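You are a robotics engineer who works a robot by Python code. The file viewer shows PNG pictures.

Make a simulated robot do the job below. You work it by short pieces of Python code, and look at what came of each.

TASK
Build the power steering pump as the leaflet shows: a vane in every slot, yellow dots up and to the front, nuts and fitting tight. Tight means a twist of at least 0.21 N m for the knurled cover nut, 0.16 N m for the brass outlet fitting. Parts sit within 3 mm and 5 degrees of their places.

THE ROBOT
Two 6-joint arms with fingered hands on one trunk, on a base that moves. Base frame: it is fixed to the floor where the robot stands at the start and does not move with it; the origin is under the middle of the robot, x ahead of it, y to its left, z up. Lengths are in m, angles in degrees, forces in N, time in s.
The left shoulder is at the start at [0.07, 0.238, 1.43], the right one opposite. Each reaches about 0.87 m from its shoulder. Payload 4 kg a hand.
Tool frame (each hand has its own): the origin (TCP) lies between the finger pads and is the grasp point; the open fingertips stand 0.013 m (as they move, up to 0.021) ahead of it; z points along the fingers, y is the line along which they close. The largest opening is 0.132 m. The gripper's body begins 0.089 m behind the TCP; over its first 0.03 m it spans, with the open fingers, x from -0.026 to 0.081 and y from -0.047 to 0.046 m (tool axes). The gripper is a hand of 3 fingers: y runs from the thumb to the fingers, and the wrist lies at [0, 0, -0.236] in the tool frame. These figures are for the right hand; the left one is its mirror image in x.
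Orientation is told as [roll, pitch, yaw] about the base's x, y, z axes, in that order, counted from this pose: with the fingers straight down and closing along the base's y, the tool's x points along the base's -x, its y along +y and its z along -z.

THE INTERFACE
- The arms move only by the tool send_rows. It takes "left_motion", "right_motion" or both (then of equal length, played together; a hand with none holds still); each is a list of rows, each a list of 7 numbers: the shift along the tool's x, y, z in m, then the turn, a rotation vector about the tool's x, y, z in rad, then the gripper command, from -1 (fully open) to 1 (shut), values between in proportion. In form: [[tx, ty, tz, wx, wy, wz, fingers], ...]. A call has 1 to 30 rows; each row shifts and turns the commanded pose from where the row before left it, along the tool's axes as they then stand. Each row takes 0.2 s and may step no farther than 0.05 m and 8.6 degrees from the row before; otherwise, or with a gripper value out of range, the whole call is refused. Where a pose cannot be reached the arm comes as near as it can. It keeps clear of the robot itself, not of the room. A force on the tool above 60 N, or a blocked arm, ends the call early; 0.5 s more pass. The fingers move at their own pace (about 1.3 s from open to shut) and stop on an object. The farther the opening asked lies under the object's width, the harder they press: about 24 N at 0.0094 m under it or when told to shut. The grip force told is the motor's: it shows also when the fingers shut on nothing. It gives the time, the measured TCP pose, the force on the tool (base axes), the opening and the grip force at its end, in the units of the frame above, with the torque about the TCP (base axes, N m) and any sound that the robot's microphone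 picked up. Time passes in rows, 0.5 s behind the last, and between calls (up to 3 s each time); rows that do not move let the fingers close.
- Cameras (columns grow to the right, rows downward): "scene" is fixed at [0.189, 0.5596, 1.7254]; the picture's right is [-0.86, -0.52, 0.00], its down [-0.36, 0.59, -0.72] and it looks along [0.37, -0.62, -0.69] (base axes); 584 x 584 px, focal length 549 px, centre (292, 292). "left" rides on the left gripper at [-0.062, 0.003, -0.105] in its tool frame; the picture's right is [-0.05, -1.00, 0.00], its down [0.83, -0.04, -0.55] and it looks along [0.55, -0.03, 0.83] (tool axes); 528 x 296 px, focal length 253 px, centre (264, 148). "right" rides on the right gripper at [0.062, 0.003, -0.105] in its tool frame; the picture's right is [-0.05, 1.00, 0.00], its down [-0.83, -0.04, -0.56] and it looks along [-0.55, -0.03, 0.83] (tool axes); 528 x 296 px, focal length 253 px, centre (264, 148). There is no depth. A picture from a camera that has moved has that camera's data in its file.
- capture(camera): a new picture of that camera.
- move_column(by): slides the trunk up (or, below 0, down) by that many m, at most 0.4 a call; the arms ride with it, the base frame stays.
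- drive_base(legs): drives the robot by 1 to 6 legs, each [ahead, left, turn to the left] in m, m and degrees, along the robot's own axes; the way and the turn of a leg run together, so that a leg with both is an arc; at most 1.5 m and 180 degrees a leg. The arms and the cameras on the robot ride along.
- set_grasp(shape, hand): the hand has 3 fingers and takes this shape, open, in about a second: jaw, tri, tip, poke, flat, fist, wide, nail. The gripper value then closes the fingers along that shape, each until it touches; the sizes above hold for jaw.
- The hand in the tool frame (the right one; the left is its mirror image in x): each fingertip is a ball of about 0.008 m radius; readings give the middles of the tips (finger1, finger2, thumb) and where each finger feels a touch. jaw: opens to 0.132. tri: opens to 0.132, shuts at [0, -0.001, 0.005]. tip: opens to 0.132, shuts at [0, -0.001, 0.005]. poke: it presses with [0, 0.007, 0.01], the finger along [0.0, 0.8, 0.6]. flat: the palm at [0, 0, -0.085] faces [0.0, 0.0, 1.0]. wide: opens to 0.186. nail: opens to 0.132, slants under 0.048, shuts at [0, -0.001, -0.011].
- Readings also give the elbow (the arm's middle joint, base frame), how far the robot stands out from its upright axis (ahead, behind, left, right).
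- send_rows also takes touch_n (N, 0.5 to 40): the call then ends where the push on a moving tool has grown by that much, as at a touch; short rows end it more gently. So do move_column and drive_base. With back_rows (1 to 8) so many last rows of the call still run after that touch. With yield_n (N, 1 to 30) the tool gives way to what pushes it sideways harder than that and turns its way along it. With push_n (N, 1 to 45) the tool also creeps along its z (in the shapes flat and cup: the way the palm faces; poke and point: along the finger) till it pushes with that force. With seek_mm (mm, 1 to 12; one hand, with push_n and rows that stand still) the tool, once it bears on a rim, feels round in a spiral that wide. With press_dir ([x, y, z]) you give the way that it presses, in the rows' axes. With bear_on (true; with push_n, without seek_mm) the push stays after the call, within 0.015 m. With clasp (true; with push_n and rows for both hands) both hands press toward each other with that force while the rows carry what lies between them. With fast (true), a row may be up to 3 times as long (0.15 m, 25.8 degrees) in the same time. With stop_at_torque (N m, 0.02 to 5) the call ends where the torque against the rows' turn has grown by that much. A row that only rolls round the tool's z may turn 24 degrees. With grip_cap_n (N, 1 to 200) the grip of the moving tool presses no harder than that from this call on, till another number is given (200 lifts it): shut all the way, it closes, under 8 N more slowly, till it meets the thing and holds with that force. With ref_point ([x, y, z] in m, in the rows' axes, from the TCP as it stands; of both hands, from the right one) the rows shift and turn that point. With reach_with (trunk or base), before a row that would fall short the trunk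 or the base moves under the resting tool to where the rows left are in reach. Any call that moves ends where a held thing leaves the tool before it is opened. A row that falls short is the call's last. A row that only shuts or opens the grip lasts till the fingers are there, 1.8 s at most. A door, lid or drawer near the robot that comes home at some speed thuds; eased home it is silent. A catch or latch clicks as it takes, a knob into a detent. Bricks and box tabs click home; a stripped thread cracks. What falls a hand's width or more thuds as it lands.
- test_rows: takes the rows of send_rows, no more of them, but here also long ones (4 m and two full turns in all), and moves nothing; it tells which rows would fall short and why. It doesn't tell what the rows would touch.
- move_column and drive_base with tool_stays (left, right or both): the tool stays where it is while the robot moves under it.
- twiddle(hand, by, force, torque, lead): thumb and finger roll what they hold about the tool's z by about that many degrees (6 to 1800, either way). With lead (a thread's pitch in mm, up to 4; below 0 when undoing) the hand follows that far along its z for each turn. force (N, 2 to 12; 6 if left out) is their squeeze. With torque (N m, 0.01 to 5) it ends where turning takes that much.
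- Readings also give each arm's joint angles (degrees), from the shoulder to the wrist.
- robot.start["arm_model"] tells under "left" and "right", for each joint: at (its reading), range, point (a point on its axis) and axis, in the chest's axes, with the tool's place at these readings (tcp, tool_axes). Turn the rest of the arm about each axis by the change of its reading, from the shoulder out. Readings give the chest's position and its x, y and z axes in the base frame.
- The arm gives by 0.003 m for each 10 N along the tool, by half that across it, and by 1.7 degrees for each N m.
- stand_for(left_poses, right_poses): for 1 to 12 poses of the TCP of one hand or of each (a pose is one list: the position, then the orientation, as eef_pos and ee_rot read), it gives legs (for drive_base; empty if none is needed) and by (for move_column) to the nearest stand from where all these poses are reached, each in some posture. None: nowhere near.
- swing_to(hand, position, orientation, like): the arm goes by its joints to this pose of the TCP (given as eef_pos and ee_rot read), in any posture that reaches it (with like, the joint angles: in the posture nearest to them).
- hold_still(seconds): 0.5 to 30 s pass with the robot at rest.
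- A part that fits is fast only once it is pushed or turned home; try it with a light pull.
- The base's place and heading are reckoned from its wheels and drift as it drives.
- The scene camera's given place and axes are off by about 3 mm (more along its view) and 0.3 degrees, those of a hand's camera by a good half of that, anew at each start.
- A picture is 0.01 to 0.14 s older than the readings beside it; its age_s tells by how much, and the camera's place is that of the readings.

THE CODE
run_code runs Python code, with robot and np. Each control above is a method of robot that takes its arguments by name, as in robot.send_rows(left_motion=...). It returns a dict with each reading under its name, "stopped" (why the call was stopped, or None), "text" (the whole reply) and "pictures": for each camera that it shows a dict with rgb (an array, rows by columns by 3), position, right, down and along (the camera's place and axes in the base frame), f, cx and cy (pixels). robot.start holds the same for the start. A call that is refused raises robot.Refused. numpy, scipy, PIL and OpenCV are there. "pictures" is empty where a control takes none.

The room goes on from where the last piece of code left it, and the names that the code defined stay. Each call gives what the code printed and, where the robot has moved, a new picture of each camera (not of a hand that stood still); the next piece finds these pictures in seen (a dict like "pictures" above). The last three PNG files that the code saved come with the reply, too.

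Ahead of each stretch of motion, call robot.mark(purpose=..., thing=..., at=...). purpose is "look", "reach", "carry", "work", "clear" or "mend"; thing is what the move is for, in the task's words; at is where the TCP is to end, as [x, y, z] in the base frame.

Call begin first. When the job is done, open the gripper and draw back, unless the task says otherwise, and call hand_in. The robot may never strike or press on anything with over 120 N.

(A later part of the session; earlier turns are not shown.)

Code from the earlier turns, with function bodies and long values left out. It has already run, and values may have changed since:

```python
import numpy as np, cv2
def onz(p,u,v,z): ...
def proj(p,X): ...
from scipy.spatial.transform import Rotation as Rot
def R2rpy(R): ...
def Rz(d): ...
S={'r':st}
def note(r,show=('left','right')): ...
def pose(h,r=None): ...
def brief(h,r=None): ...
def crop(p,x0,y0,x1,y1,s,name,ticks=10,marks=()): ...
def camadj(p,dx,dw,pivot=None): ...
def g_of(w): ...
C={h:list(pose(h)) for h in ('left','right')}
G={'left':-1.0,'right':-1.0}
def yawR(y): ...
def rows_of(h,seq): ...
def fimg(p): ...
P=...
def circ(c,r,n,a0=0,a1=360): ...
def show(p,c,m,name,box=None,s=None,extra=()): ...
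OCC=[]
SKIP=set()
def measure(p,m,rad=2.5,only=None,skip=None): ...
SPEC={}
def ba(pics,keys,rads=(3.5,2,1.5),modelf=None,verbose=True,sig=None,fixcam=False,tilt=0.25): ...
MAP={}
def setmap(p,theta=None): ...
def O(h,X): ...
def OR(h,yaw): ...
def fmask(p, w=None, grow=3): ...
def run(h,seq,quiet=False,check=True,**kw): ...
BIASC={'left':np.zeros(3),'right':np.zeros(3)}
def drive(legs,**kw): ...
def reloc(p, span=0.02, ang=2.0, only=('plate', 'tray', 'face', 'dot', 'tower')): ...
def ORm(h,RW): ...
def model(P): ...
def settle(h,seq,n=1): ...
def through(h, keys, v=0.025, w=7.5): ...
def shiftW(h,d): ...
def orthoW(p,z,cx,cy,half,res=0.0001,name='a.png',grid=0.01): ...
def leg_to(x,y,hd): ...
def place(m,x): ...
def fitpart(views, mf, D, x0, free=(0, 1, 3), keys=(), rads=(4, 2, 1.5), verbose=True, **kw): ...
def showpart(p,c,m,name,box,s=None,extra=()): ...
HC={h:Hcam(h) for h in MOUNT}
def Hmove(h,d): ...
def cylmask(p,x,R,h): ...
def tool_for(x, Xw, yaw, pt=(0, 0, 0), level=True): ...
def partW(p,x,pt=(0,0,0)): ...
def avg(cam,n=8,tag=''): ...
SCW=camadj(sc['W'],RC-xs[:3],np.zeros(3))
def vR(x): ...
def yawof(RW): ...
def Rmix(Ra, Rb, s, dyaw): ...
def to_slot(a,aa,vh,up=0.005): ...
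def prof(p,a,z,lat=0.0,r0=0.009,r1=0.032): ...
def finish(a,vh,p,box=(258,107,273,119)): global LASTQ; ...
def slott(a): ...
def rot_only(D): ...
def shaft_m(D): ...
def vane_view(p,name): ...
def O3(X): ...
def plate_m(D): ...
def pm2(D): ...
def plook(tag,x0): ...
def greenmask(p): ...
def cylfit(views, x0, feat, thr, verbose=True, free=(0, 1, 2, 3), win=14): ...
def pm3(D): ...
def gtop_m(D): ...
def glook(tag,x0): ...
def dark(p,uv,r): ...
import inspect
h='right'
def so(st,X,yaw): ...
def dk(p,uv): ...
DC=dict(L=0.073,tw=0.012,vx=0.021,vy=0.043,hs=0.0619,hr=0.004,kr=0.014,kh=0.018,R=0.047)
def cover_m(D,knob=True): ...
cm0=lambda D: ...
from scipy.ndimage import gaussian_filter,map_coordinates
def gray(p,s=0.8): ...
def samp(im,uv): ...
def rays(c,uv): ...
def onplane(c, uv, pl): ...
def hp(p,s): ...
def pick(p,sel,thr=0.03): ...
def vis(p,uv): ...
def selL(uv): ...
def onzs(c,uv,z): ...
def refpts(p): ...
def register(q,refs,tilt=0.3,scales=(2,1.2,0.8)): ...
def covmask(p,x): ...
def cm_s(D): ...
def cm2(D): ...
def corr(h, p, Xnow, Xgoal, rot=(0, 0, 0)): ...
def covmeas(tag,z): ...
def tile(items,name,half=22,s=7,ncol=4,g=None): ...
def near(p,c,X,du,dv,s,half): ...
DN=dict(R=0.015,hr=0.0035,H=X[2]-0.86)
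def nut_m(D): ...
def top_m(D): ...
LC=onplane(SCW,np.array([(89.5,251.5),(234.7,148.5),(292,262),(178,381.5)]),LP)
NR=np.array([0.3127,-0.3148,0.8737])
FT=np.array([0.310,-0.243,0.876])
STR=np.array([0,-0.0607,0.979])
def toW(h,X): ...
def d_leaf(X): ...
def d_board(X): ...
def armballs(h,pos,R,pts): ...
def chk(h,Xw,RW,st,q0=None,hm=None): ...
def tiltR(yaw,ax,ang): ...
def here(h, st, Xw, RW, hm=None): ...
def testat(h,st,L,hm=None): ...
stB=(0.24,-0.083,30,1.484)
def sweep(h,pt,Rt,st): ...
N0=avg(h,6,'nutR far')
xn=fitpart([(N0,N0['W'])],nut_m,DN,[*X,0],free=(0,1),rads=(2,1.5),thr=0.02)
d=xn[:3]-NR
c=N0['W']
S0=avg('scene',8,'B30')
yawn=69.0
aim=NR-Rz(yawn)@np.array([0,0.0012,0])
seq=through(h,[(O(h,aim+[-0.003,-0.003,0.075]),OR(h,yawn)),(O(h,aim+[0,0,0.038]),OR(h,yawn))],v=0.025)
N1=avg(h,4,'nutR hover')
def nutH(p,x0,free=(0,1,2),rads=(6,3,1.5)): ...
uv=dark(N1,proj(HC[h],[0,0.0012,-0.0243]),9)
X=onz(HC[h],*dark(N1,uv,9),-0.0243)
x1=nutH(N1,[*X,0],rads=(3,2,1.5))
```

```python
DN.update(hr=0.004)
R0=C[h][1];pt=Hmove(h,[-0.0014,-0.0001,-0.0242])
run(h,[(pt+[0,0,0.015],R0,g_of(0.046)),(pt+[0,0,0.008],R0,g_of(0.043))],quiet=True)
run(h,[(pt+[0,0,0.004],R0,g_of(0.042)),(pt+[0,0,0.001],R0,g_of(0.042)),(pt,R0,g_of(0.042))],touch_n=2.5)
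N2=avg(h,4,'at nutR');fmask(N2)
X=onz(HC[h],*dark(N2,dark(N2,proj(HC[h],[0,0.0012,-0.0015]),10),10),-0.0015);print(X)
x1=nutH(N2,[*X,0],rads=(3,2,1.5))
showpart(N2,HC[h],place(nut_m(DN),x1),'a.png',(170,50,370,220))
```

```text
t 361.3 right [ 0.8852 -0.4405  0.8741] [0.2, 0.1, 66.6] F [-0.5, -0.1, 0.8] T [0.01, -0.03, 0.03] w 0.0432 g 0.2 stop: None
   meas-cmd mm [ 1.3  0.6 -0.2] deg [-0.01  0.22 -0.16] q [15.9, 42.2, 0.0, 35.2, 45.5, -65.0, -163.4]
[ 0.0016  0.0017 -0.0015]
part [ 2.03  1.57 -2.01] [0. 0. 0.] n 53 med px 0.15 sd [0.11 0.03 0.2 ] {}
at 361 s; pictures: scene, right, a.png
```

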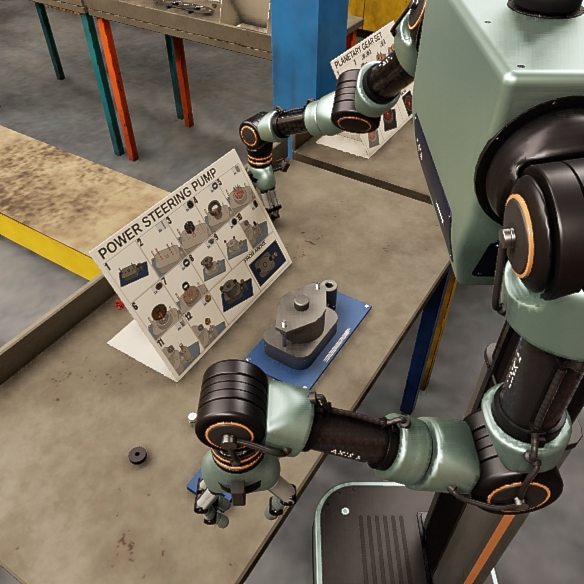

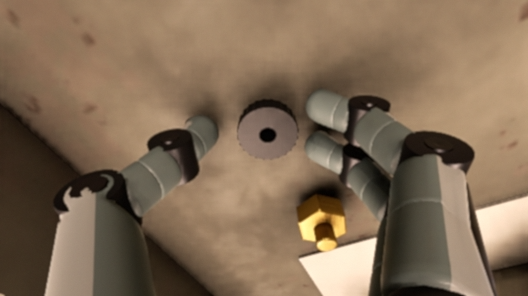

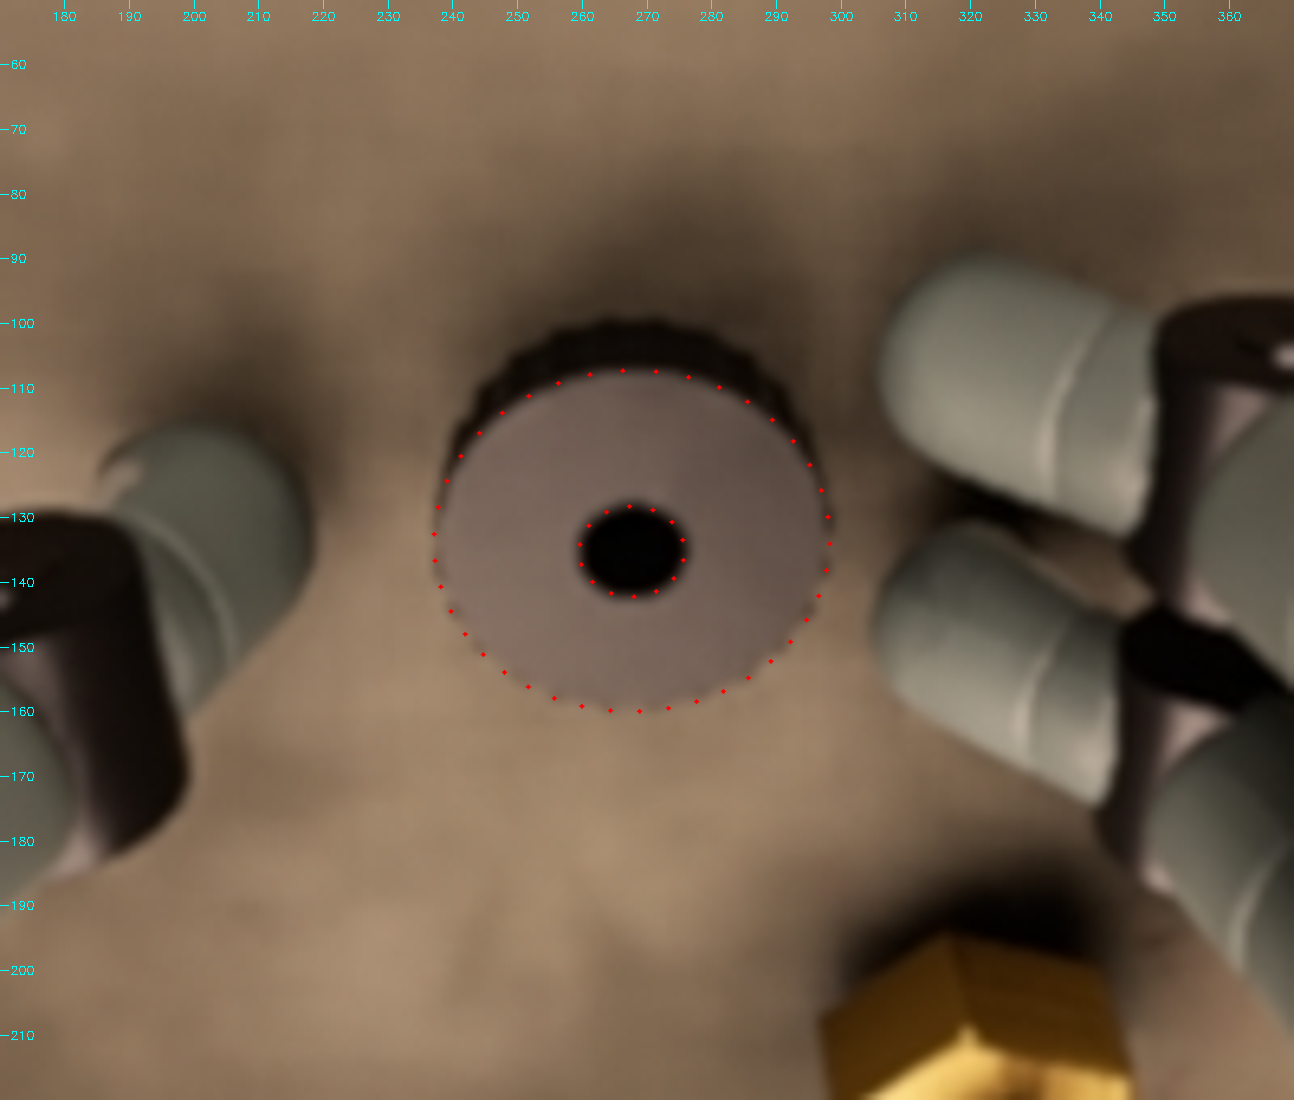

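```python
pt=Hmove(h,[0.0013,0.0003,-0.0004])
run(h,[(pt,R0,g_of(0.037)),(pt,R0,g_of(0.033)),(pt,R0,1.0),(pt,R0,1.0)],grip_cap_n=10)
print(S['r']['right_fingertips'],S['r']['right_touch'])
robot.mark(purpose='carry',thing='knurled cover nut',at=list(map(float,O(h,STR+[0,0,0.014]))))
run(h,[(pt+[0,0,dz],R0,1.0) for dz in (0.005,0.014,0.026,0.035)])
N3=avg(h,4,'nutR held');fmask(N3,grow=1)
x1=nutH(N3,[0,0.0012,-0.0015,0],rads=(4,2,1.5));x2=nutH(N3,x1,free=(0,1,2,4,5),rads=(1.5,))
showpart(N3,HC[h],place(nut_m(DN),x1),'a.png',(190,70,350,200))
```

```text
t 362.9 right [ 0.8844 -0.4395  0.8745] [0.1, 0.1, 66.6] F [-0.1, 0.2, 0.7] T [0.03, 0.03, 0.0] w 0.0272 g 6.9 stop: None
   meas-cmd mm [0.3 0.3 0.6] deg [-0.05  0.13 -0.16] q [16.0, 42.1, 0.0, 35.2, 45.3, -65.0, -163.3]
[[0.0118, 0.0196, 0.0044], [-0.0122, 0.0202, 0.0041], [-0.0003, -0.0191, 0.0024]] [[0.0074, 0.0151, 0.0045], [-0.0068, 0.0136, 0.0034], [0.0, -0.012, 0.0028]]
t 364.1 right [ 0.8834 -0.4401  0.9091] [0.1, 0.1, 66.5] F [0.5, -0.3, 0.4] T [0.01, 0.01, -0.02] w 0.0217 g 7.1 stop: None
   meas-cmd mm [-0.7 -0.3  0.2] deg [-0.05  0.13 -0.26] q [8.4, 46.5, 0.0, 49.0, 49.5, -70.4, -156.4]
part [ 0.68  1.75 -2.88] [0. 0. 0.] n 31 med px 0.14 sd [0.16 0.05 0.29] {}
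part [ 0.14  1.76 -1.92] [ 0.   -2.45  1.1 ] n 31 med px 0.09 sd [0.55 0.05 0.99 0.71 1.06] {}
at 364 s; pictures: scene, right, a.png
```

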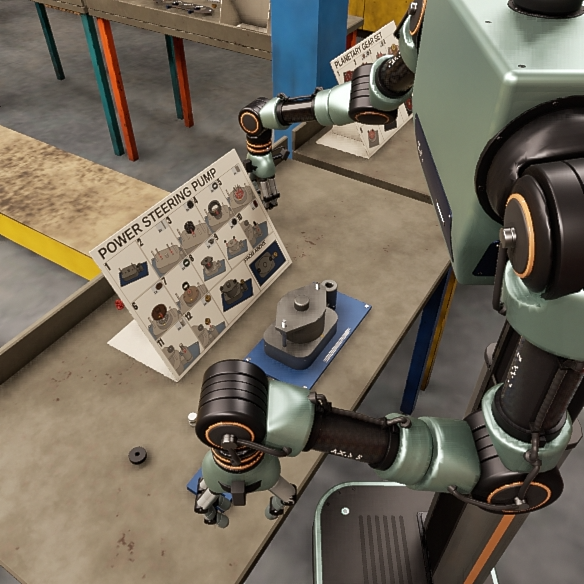

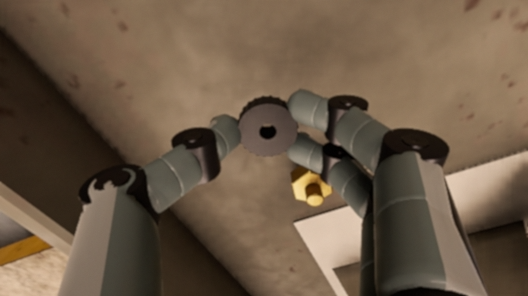

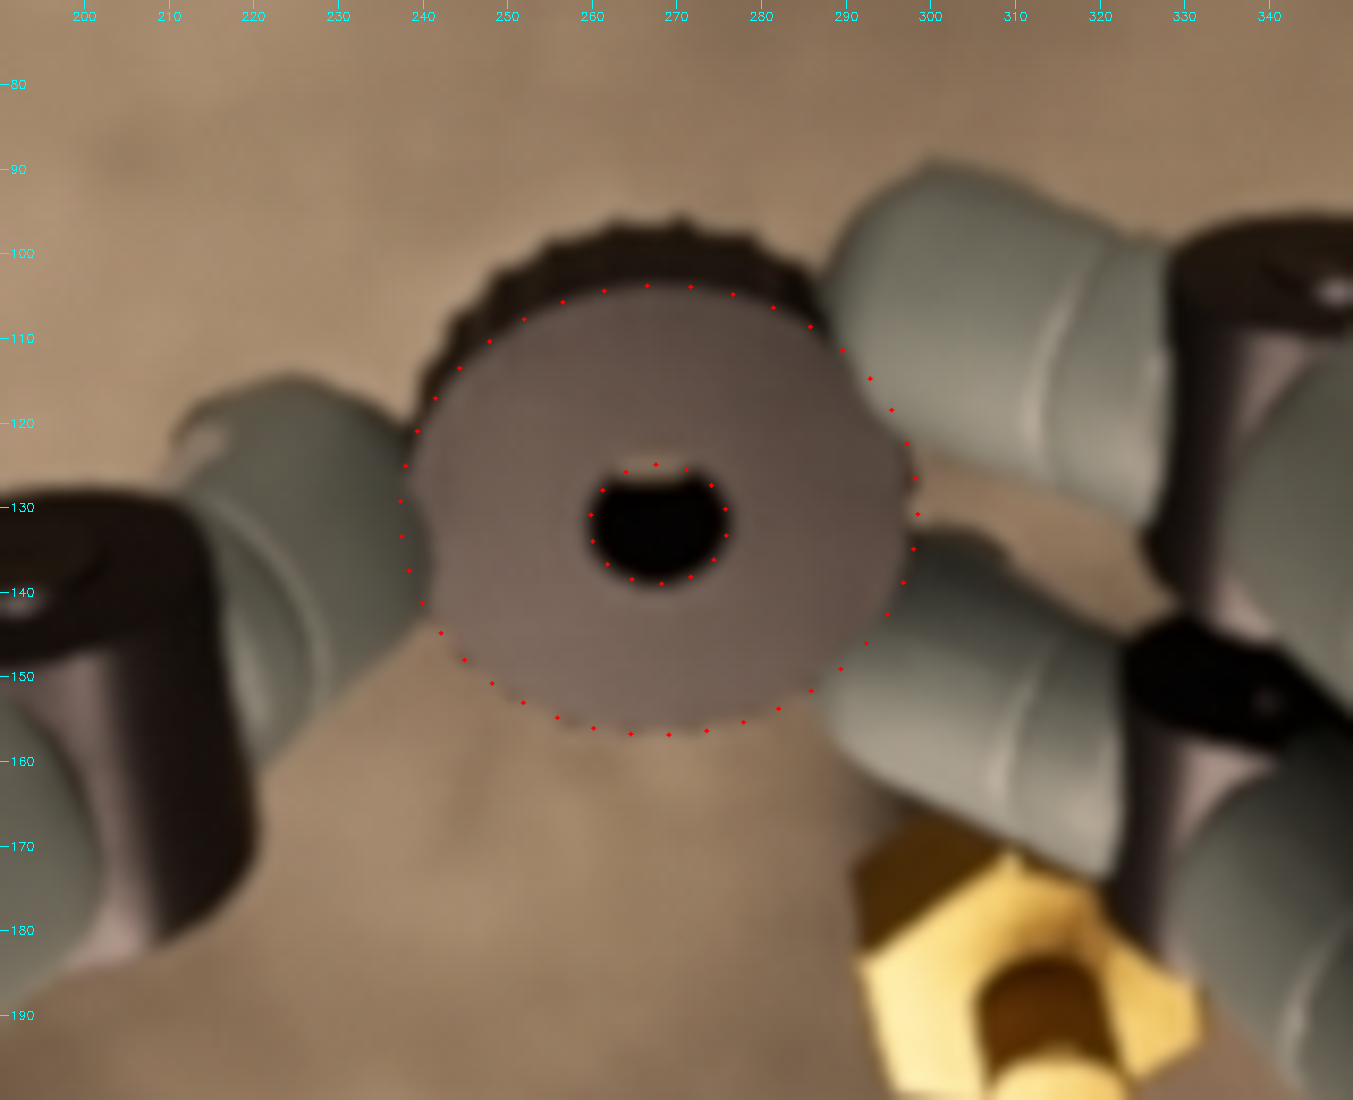

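```python
xnH=np.array([0.0002,0.00175,-0.002,0,-1.5,0.3])
def stand():
    bx,by,bh=S['r']['robot x, y, heading'];c=S['r']['chest position'];return (c[0]-0.002,c[1],bh,c[2])
yaws=106
tp,RW=tool_for(xnH,STR+[0,0,0.012],yaws,pt=(0,0,-0.014));print(tp,R2rpy(RW))
Rf=ORm(h,RW);Rc=C[h][1];dy=yawof(Rf)-yawof(Rc)
K=[([0.285,-0.313,0.935],0.05),([0.22,-0.30,0.945],0.2),([0.14,-0.25,0.962],0.45),([0.065,-0.165,0.995],0.75),([0.015,-0.085,1.008],0.95),(tp,1)]
keys=[(O(h,X),Rmix(Rc,Rf,s,dy)) for X,s in K]
seq=through(h,keys,v=0.032)
for a,b,g in seq:
    q,e,mg,dl,db=chk(h,toW(h,a),Rz(-MAP[h][0])@b,stand());print(toW(h,a).round(3),q.round(0),round(e,1),round(mg),round(dl))
print(robot.test_rows(right_motion=rows_of(h,seq))['text'])
```

```text
[ 0.0018 -0.0604  1.007 ] [  1.5     -0.2999 105.9921]
[ 0.304 -0.315  0.921] [   4.   49.    0.   55.   52.  -71. -154.] 0.1 44 49
[ 0.277 -0.312  0.937] [  -7.   54.    0.   68.   59.  -70. -148.] 0.0 45 50
[ 0.246 -0.307  0.942] [ -17.   59.    0.   77.   63.  -67. -143.] 0.0 48 52
[ 0.216 -0.299  0.946] [ -27.   64.    0.   86.   66.  -61. -138.] 0.0 39 54
[ 0.188 -0.285  0.951] [ -35.   69.    0.   94.   67.  -56. -133.] 0.1 31 51
[ 0.162 -0.267  0.956] [ -42.   74.    0.  101.   66.  -52. -127.] 0.1 24 52
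[ 0.138 -0.248  0.963] [ -47.   78.    0.  107.   63.  -49. -121.] 0.1 19 43
[ 0.115 -0.227  0.972] [ -50.   81.    0.  113.   59.  -48. -115.] 0.0 16 42
[ 0.095 -0.204  0.981] [ -49.   79.    0.  119.   55.  -53. -113.] 0.0 17 55
[ 0.076 -0.18   0.991] [ -45.   71.    0.  124.   50.  -63. -116.] 0.0 20 76
[ 0.058 -0.155  0.997] [ -40.   60.    0.  128.   44.  -74. -122.] 0.0 16 95
[ 0.041 -0.129  1.003] [ -36.   47.    0.  131.   37.  -86. -129.] 0.0 13 114
[ 0.025 -0.102  1.007] [ -32.   32.    0.  133.   28.  -96. -138.] 0.0 11 130
[ 0.009 -0.074  1.008] [ -30.   17.    0.  134.   16. -104. -150.] 0.0 10 145
[ 0.002 -0.06   1.007] [ -29.   10.    0.  134.   10. -106. -156.] 0.1 9 151
every row is in reach
right fingertips at the last pose, as now bent (base frame): [[0.565, -0.189, 1.002], [0.56, -0.165, 1.004], [0.599, -0.168, 1.004]]
at 364 s; pictures: scene
```

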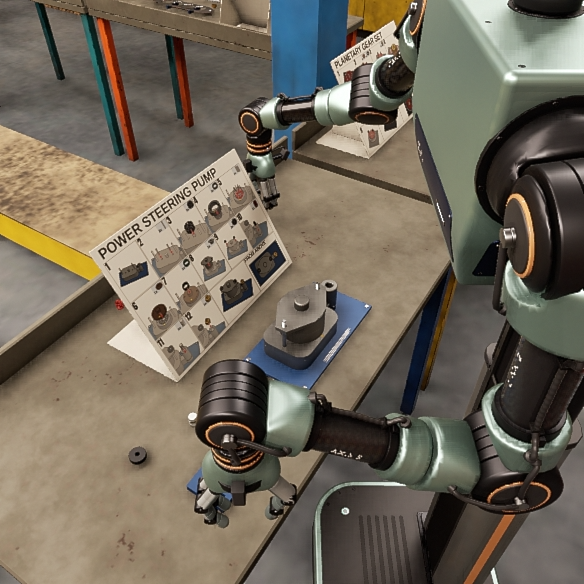

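```python
yaws=114
tp,RW=tool_for(xnH,STR+[0,0,0.012],yaws,pt=(0,0,-0.014));Rf=ORm(h,RW);dy=yawof(Rf)-yawof(Rc)
K[-1]=(tp,1);keys=[(O(h,X),Rmix(Rc,Rf,s,dy)) for X,s in K];seq=through(h,keys,v=0.032)
run(h,settle(h,seq))
XCOV=np.array([-0.0001,0.0003,0.9635,-90.3,0,0])
def cover_extra(P): return {'cover'+k:v[:2] for k,v in place(cm0(DC),XCOV).items() if not k.startswith('hole')}
EXTRA={'cover':cover_extra}
OCC[:]=[('cover',0,0.001,0.047,0.9,0.9635),('cover',0,0.04,0.03,0.955,0.9635),('cover',0,-0.04,0.03,0.955,0.9635),('cover',0,0.06,0.016,0.955,0.9635),('cover',0,-0.06,0.016,0.955,0.9635),('knob',0,0.0003,0.015,0.96,0.9795)]
def lookN(tag,xH,R=0.016,hh=0.014,re=0.008,n=4,upd=True):
    p=avg(h,n,tag);fmask(p);p['mask0']=p['mask'].copy()
    if xH is not None: cylmask(p,xH,R,hh)
    p['skip']=set(SKIP)
    if re: reloc(p,re,only=('plate','tray','face','dot','tower','cover'))
    ba([p],[])
    if upd: setmap(p)
    return p
N4=lookN('nutR over stud',xnH)
show(N4,N4['W'],model(P),'a.png')
```

```text
t 367.8 right [ 0.5819 -0.1725  1.0088] [1.5, -0.5, 111.5] F [-0.6, 0.5, -0.5] T [-0.01, 0.01, 0.0] w 0.0217 g 6.4 stop: None
   meas-cmd mm [-0.5  0.2  1.4] deg [ 0.19  0.07 -0.26] q [-29.2, 8.5, 0.0, 134.3, 8.5, -106.1, -164.7]
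reloc [11.6039  0.003   0.001  -0.5   ]
Traceback (most recent call last):
  File "code190", line 14, in lookN
    ba([p],[])
    ~~^^^^^^^^
  File "code16", line 63, in ba
    m=modelf(P);ob=[measure(p,m,rad) for p in pics];base=[p['W'] for p in pics];Pb=dict(P);nk=len(keys)
                    ~~~~~~~^^^^^^^^^
  File "code16", line 38, in measure
    ok&=(s>0.04)&isblue(samp(p,q-2.5*nr))
                        ~~~~^^^^^^^^^^^^
  File "code169", line 6, in samp
    def samp(im,uv): return map_coordinates(im,[uv[:,1]-.5,uv[:,0]-.5],order=1,mode='nearest')
                            ~~~~~~~~~~~~~~~^^^^^^^^^^^^^^^^^^^^^^^^^^^^^^^^^^^^^^^^^^^^^^^^^^^
RuntimeError: input and output rank must be > 0
at 368 s; pictures: scene, right
```

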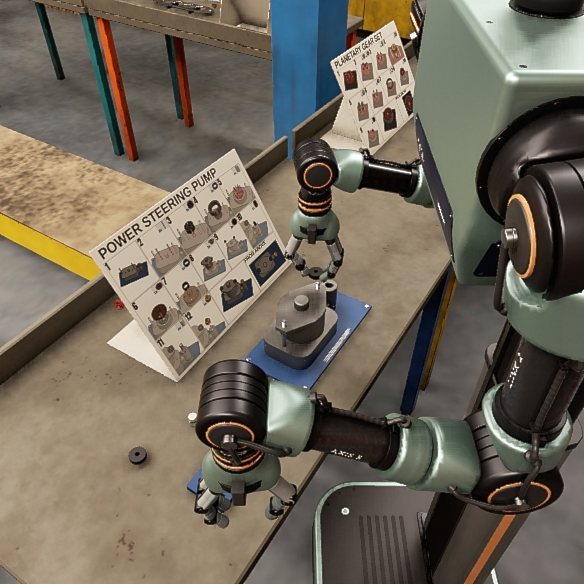

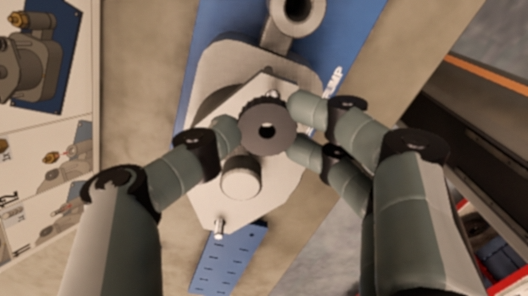

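```python
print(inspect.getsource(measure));print(SPEC)
import types
mine={'gray','samp','rays','onplane','hp','pick','vis','selL','onzs','refpts','register','covmask','corr','covmeas','tile','near','toW','d_leaf','d_board','armballs','chk','tiltR','here','testat','sweep','stand','lookN','so','dk','L','K','top_m','nut_m','cm0','cm2','LP','LC','SP','RS','FT','NL','NR','TW','DS','DN','DC','S0','S4','res','ob'}
def names(co):
    s=set(co.co_names)
    for k in co.co_consts:
        if isinstance(k,types.CodeType): s|=names(k)
    return s
for n,f in list(globals().items()):
    if isinstance(f,types.FunctionType) and n not in mine and f.__code__.co_filename.startswith('code') and int(f.__code__.co_filename[4:])<160:
        u=names(f.__code__)&mine
        if u: print(n,u)
```

```text
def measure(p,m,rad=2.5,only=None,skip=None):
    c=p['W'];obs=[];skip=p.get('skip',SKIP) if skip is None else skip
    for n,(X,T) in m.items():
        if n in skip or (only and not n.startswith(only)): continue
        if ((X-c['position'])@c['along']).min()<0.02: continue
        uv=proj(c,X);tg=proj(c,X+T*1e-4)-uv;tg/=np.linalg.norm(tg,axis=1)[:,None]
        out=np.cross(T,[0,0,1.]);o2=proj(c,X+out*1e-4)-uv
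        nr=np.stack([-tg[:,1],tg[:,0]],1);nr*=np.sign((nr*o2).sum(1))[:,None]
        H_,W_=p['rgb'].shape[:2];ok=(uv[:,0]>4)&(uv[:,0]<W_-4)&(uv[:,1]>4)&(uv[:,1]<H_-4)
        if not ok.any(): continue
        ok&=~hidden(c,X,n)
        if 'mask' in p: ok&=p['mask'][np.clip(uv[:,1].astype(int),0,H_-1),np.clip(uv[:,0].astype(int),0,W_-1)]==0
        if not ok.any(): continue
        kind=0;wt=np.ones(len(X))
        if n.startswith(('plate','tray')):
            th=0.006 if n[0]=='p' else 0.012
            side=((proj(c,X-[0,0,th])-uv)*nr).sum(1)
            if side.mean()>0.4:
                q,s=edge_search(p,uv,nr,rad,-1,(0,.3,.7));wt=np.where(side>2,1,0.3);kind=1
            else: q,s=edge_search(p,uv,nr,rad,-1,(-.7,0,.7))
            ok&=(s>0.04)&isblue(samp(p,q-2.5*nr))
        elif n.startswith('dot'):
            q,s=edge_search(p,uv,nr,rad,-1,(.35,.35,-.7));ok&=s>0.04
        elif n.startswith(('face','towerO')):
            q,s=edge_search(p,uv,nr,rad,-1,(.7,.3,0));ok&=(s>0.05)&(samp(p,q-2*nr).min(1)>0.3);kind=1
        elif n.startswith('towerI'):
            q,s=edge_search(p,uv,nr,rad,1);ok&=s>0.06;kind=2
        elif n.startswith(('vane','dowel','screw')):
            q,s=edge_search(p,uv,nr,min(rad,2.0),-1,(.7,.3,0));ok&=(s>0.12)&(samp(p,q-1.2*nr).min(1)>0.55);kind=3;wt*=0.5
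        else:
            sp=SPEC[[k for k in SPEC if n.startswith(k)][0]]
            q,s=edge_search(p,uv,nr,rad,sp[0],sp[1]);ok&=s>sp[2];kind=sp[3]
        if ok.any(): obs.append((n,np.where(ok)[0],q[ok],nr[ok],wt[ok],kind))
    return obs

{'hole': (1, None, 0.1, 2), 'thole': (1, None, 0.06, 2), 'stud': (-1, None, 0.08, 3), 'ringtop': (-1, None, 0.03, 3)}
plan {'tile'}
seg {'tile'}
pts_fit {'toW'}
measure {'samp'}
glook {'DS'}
at 368 s; pictures: none, as the robot has not moved
```

```python
def samp(im,uv):
    if isinstance(im,dict):
        a=fimg(im);return np.stack([map_coordinates(a[...,c],[uv[:,1]-.5,uv[:,0]-.5],order=1,mode='nearest') for c in range(3)],-1)
    return map_coordinates(im,[uv[:,1]-.5,uv[:,0]-.5],order=1,mode='nearest')
SPEC['cover']=(-1,None,0.04,3)
N4=lookN('nutR over stud',xnH)
show(N4,N4['W'],model(P),'a.png',box=(150,0,400,296))
def nutfit(p,x0,free=(0,1,2)):
    q=dict(p);fmask(q,grow=1);return nutH(q,x0,free=free,rads=(3,1.5))
x1=nutfit(N4,xnH);print(partW(N4,x1,(0,0,-0.014)))
x2=nutfit(N4,xnH,(0,1));print(partW(N4,x2,(0,0,-0.014)))
S1=avg('scene',10,'nutR over stud');Xt=partW(N4,x2)[0]
crop(S1,295,250,345,305,18,'b.png',marks=[proj(SCW,circ(Xt,0.015,30,0,359)[0]),proj(SCW,circ(Xt-[0,0,0.014],0.015,30,0,359)[0]),proj(SCW,circ(STR,0.003,30,0,359)[0])])
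```

```text
reloc [11.6547  0.003   0.001  -0.5   ]
nutR over stud n 166 med px 0.17 pos [  31.33 -116.06 1112.11] d [1.5 0.8 0.7] rot [-0.21  0.25  0.04] sd [0.17 0.16 0.14]
tool in W [   6.23  -58.56 1007.51] [  1.82  -0.4  113.28] map -1.52 [ 577.77 -114.04   -0.09]
part [ 0.44  1.37 -2.93] [ 0.  -1.5  0.3] n 31 med px 0.11 sd [0.15 0.05 0.27] {}
(array([ 0.0046, -0.0587,  0.9906]), array([  0.3176,  -0.1037, 113.2873]))
part [-0.06  1.4  -2.  ] [ 0.  -1.5  0.3] n 31 med px 0.17 sd [0.04 0.05] {}
(array([ 0.0048, -0.0592,  0.9916]), array([  0.3176,  -0.1037, 113.2873]))
at 368 s; pictures: a.png, b.png
```

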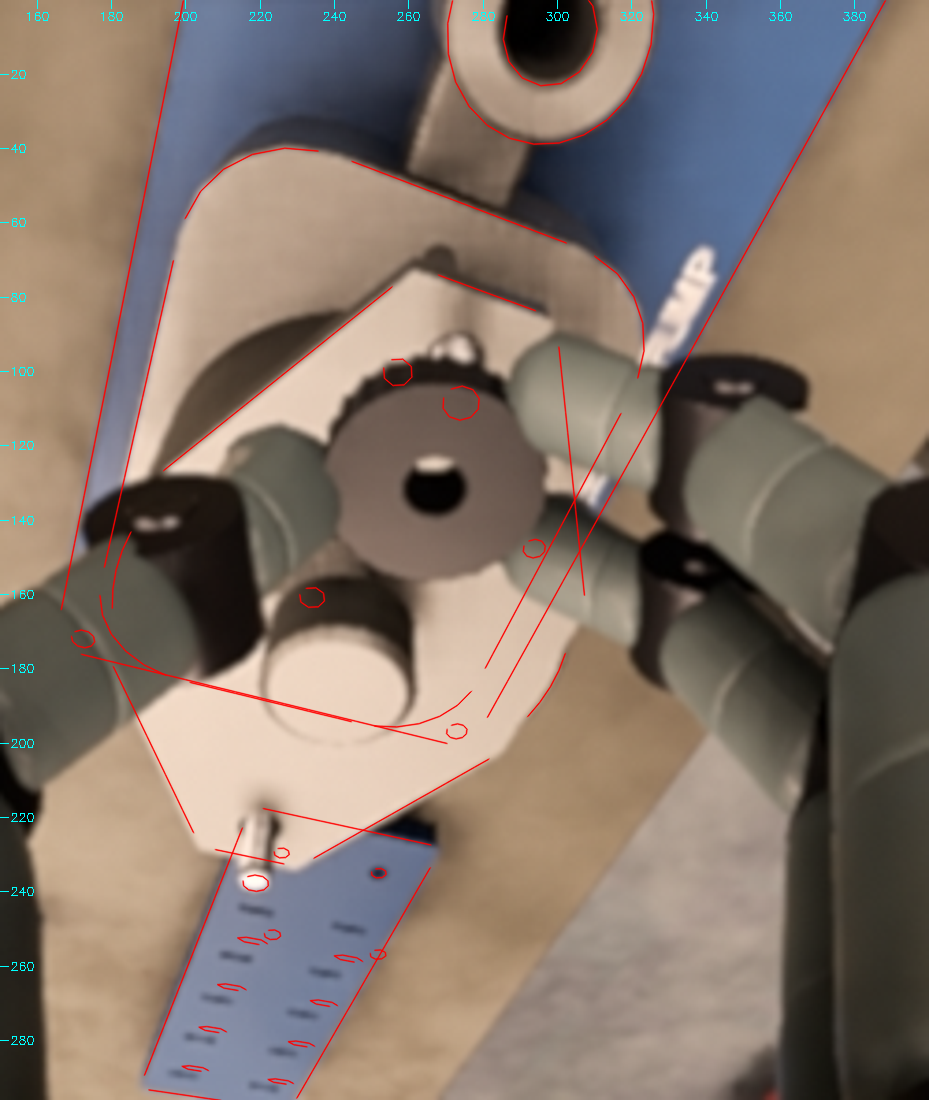

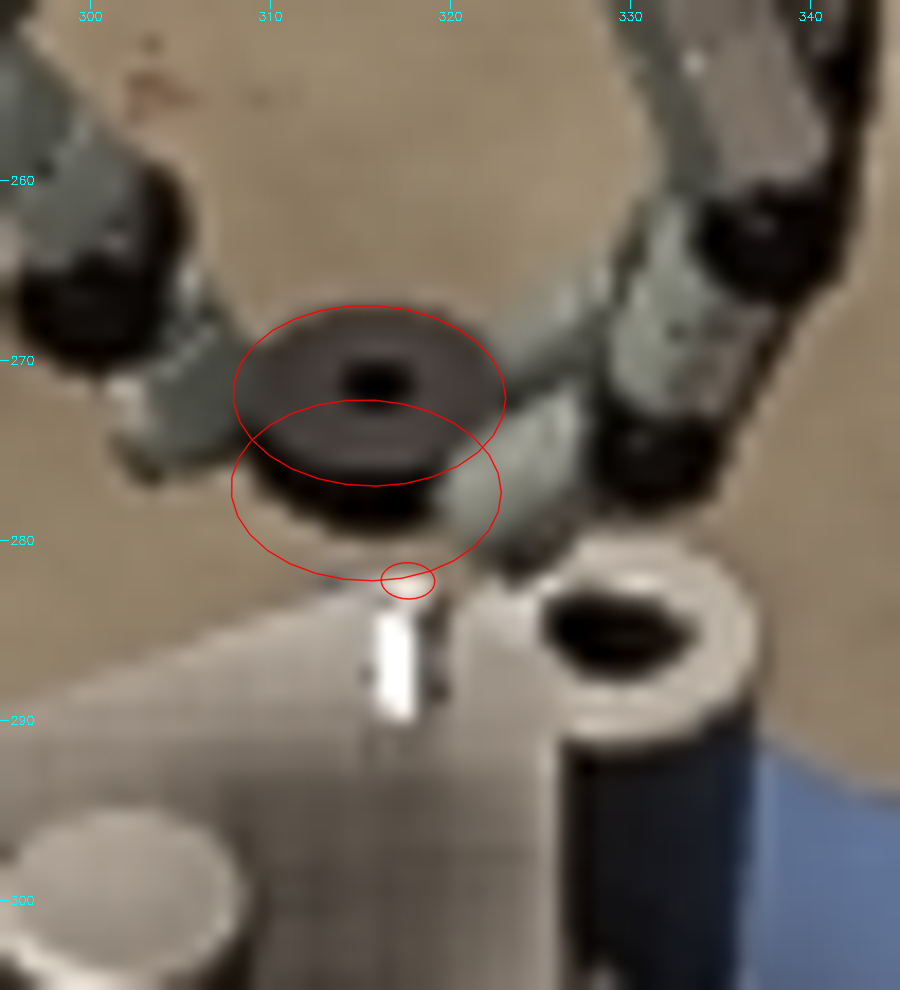

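```python
xnH=np.array([0.0001,0.0014,-0.0023,0,-1.5,0.3])
x2=nutfit(N4,xnH,(0,1));Xb=partW(N4,x2,(0,0,-0.014))[0]
pn,Rn=corr(h,N4,Xb,STR+[0,0,0.003])
p0=C[h][0].copy()
seq=[(np.r_[p0[:2]+(pn-p0)[:2]*a,p0[2]+(pn-p0)[2]*b],Rn,1.0) for a,b in ((0.7,0.4),(1,0.8),(1,1),(1,1))]
run(h,seq,touch_n=2.5)
def nutcheck(tag,xH,goal,box=(295,250,345,305),H=0.014):
    p=lookN(tag,xH,re=0.004)
    x=nutfit(p,xH,(0,1));Xb,e=partW(p,x,(0,0,-H));print('bottom',(Xb*1000).round(2),'off',((Xb-goal)*1000).round(2),e)
    show(p,p['W'],model(P),'a.png',box=(150,0,400,296))
    Sx=avg('scene',10,tag);Xt=partW(p,x)[0]
    crop(Sx,*box,18,'b.png',marks=[proj(SCW,circ(Xt,0.015,30,0,359)[0]),proj(SCW,circ(Xt,0.004,30,0,359)[0]),proj(SCW,circ(goal,0.003,30,0,359)[0])])
    return p,Xb
N5,Xb=nutcheck('nutR at tip',xnH,STR)
```

```text
part [ 0.1   1.39 -2.3 ] [ 0.  -1.5  0.3] n 31 med px 0.14 sd [0.04 0.05] {}
t 369.6 right [ 0.577  -0.1737  0.9986] [1.5, -0.5, 111.5] F [0.6, 0.8, -0.7] T [0.01, 0.0, -0.03] w 0.0217 g 7.2 stop: None
   meas-cmd mm [-0.6  0.6  0.4] deg [ 0.19  0.07 -0.26] q [-30.5, 7.5, 0.0, 133.2, 7.4, -103.7, -165.6]
reloc [10.5031 -0.001   0.      0.    ]
nutR at tip n 157 med px 0.18 pos [  26.21 -116.5  1101.86] d [ 1.4  1.7 -0.9] rot [-0.27  0.25  0.24] sd [0.16 0.15 0.14]
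tool in W [  1.13 -59.09 997.2 ] [  1.84  -0.35 113.26] map -1.5 [ 578.06 -115.19    0.95]
part [ 0.09  1.39 -2.3 ] [ 0.  -1.5  0.3] n 31 med px 0.15 sd [0.04 0.05] {}
bottom [ -0.33 -59.59 980.95] off [-0.33  1.11  1.95] [  0.3356  -0.0518 113.2665]
at 370 s; pictures: scene, right, a.png, b.png
```

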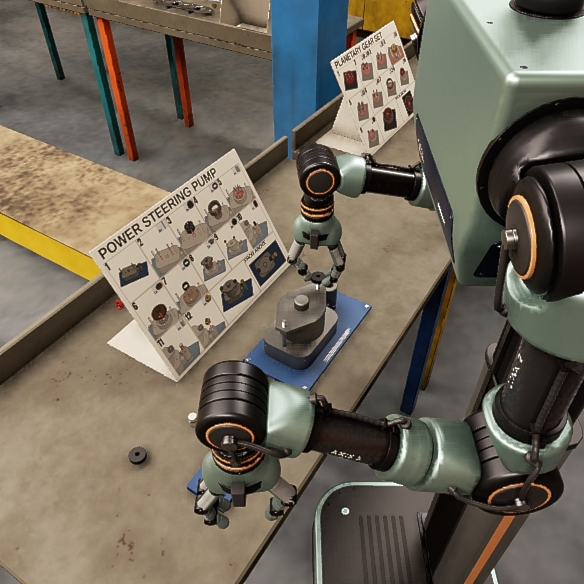

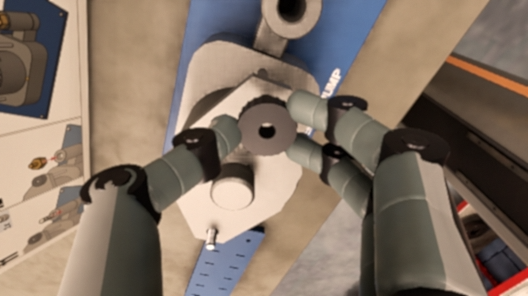

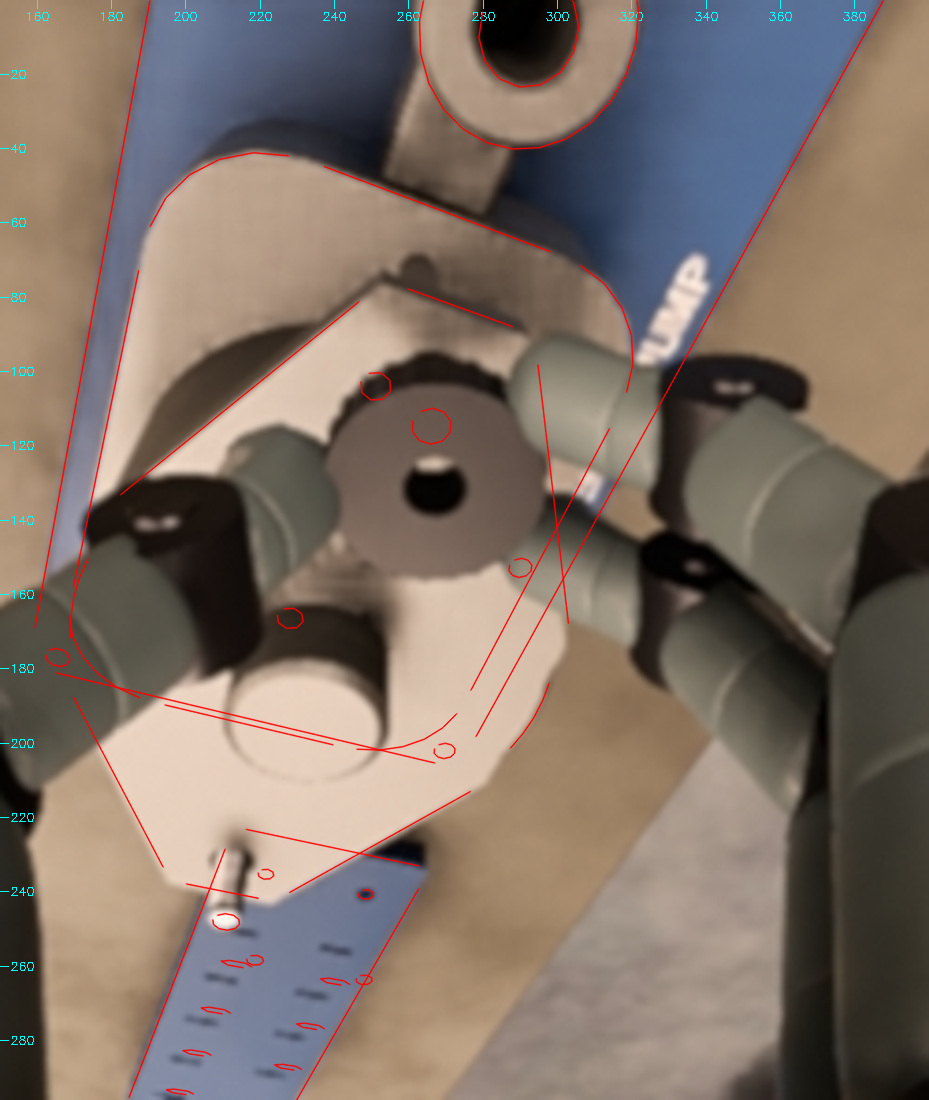

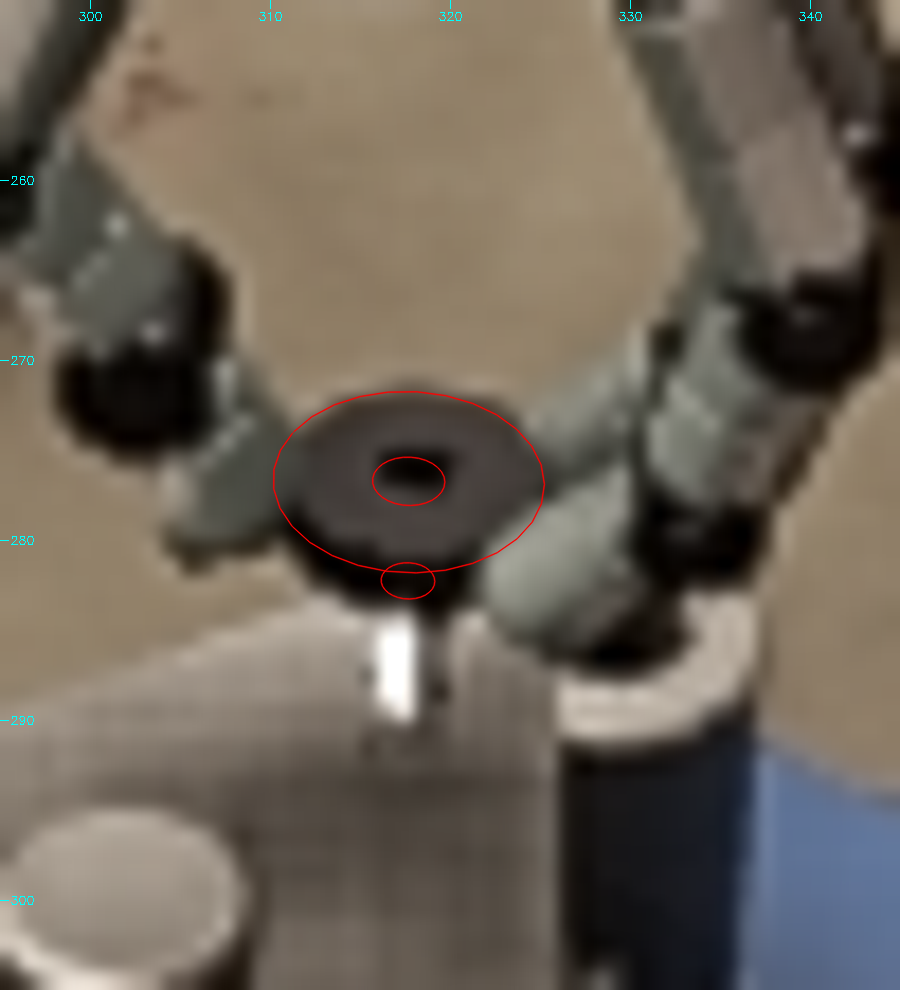

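```python
robot.mark(purpose='carry',thing='knurled cover nut',at=list(map(float,C[h][0]-[0,0,0.006])))
p0=shiftW(h,[0.0002,-0.0005,0]);R0=C[h][1];z_before=pose(h)[0][2]
seq=[(p0-[0,0,dz],R0,1.0) for dz in np.arange(0.0012,0.0161,0.0012)]
run(h,seq,touch_n=2.5)
print('sank',z_before-pose(h)[0][2],S['r']['right_fingertips'])
N6,Xb=nutcheck('nutR on stud',xnH,STR)
x2=nutfit(N6,xnH,(0,1,2,4,5))
```

```text
t 372.5 right [ 0.5766 -0.1744  0.9857] [1.5, -0.5, 111.5] F [1.8, 1.5, -2.2] T [-0.02, 0.02, 0.0] w 0.022 g 9.6 stop: stopped in row 12 (right hand): the force on the tool changed by as much as was asked; the commanded pose now lies on the row's line, as far along as the tool got
   meas-cmd mm [-0.5  0.4  0.6] deg [ 0.19  0.07 -0.26] q [-31.0, 7.4, 0.0, 131.3, 7.2, -101.3, -166.0]
    ["stopped in row 12 (right hand): the force on the tool changed by as much as was asked; the commanded pose now lies on the row's line, as far along as the tool got"]
sank 0.012900000000000023 [[0.012, 0.0191, 0.0056], [-0.0117, 0.0191, 0.0049], [0.0002, -0.0177, 0.0029]]
reloc [9.3487 0.     0.     0.    ]
nutR on stud n 135 med px 0.15 pos [  25.84 -116.9  1090.34] d [0.9 0.7 1.7] rot [-0.37  0.06  0.29] sd [0.16 0.14 0.13]
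tool in W [  1.08 -59.68 985.5 ] [  1.7   -0.19 113.29] map -1.54 [ 577.6  -115.11   -0.43]
part [ 0.46  1.27 -2.3 ] [ 0.  -1.5  0.3] n 32 med px 0.29 sd [0.04 0.05] {}
bottom [ -0.37 -59.83 969.24] off [-0.37  0.87 -9.76] [  0.2021   0.112  113.3019]
part [ 0.37  1.26 -2.4 ] [ 0.   -1.92  2.98] n 32 med px 0.11 sd [0.56 0.05 1.01 0.67 0.98] {}
at 373 s; pictures: scene, right, a.png, b.png
```

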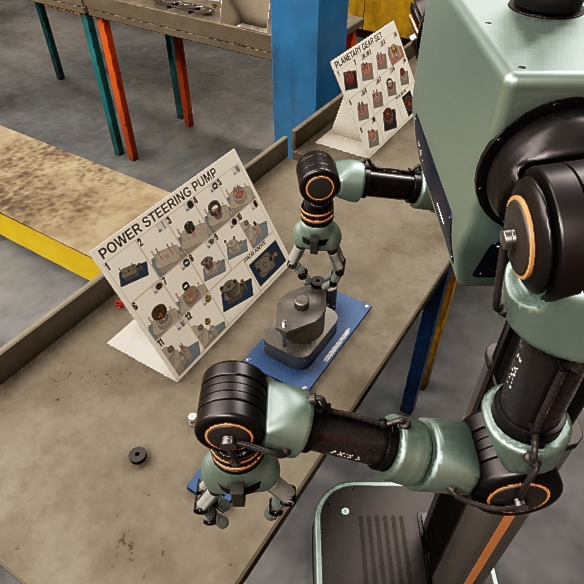

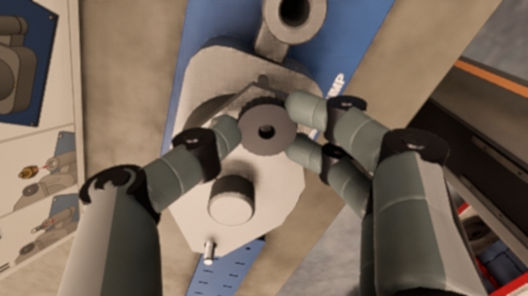

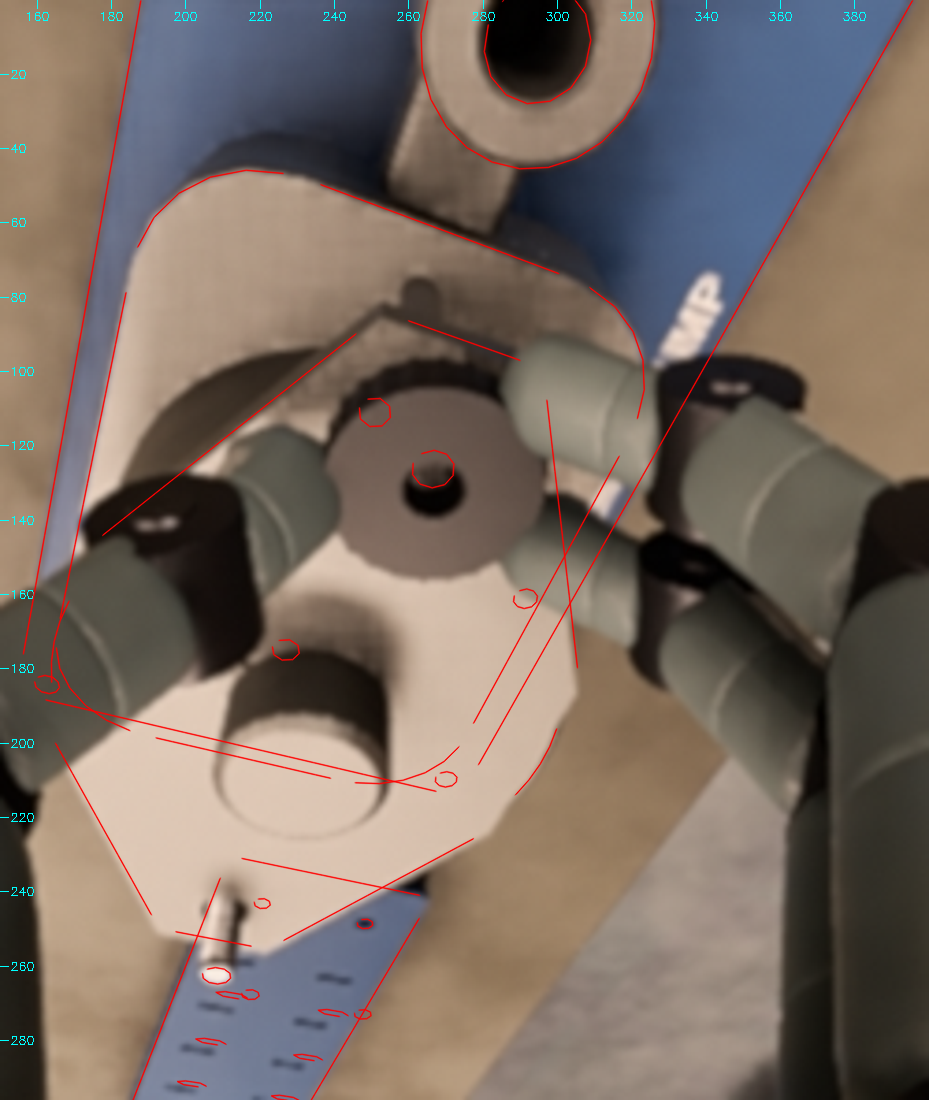

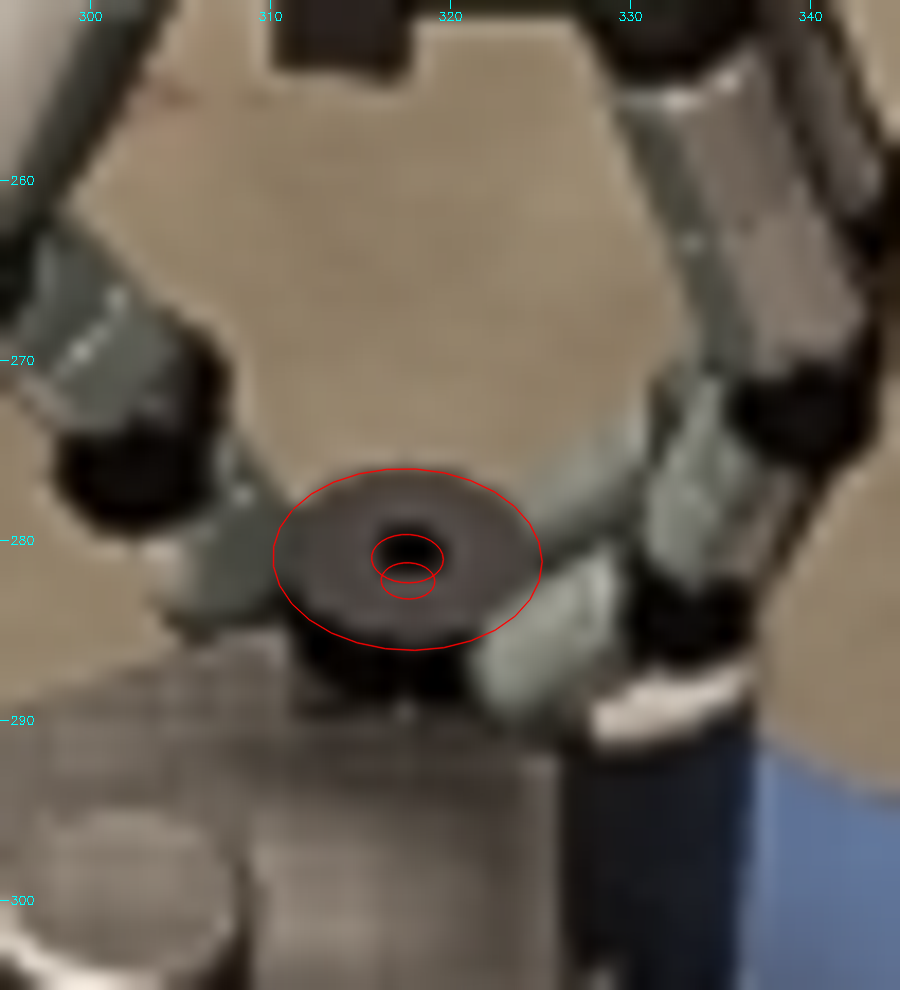

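```python
def extras(r): return [l for l in r['text'].split('\n') if not l.startswith(('time_s','left_','right_','trunk travel','robot x','stands out','chest '))]
def roll(h,steps,ref,g=None,pre=None,dz=0,**kw):
    # turn about the tool's z through ref (tool axes); steps in degrees (positive = clockwise from above)
    gs=[G[h] if g is None else g]*len(steps) if not isinstance(g,list) else g
    rows=[[0,0,dz*a/360,0,0,float(np.radians(a)),float(gg)] for a,gg in zip(steps,gs)]
    if pre is not None: rows[0][3:5]=[float(pre[0]),float(pre[1])]
    p0,R0=C[h];j0=S['r'][h+'_joint angles'][6]
    r=note(robot.send_rows(**{h+'_motion':rows},ref_point=[float(a) for a in ref],**kw));G[h]=gs[-1]
    R=R0.copy()
    for row in rows: R=R@Rot.from_rotvec(row[3:6]).as_matrix()
    if r['stopped']:
        d=Rot.from_matrix(R.T@pose(h)[1]).as_rotvec();a=yawof(pose(h)[1])-yawof(R);R=Rz(a)@R
    C[h]=[pose(h)[0]-BIASC[h],R]
    brief(h);print('   j7',j0,'->',r[h+'_joint angles'][6],r[h+'_fingertips'],extras(r));return r
robot.mark(purpose='work',thing='knurled cover nut',at=list(map(float,C[h][0]-[0,0,0.006])))
R0=C[h][1];lev=Rot.from_matrix(R0.T@yawR(yawof(R0))).as_rotvec();print(np.degrees(lev))
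REF=[-0.0003,0.0013,0.004]
r=roll(h,[5,10]+[15]*20+[10,5],REF,pre=lev,push_n=2.5,stop_at_torque=0.15)
N7=avg(h,4,'nutR stroke 1');fmask(N7);x2=nutfit(N7,xnH,(0,1,2));crop(N7,150,0,400,296,3.6,'a.png')
```

```text
[1.5    0.2999 0.0039]
t 377.8 right [ 0.5763 -0.1732  0.9841] [-0.1, 0.3, 141.8] F [1.0, 0.4, 1.0] T [0.02, 0.0, 0.04] w 0.0228 g 6.7 stop: None
   j7 -166.0 -> 162.3 [[0.012, 0.0191, 0.0056], [-0.0117, 0.0191, 0.0049], [0.0002, -0.0177, 0.0029]] ["right joints allow a turn about the tool's z of: [10.0, -330.0]"]
part [ 1.81  1.3  -3.73] [ 0.  -1.5  0.3] n 29 med px 0.20 sd [0.16 0.07 0.27] {}
at 378 s; pictures: scene, right, a.png
```

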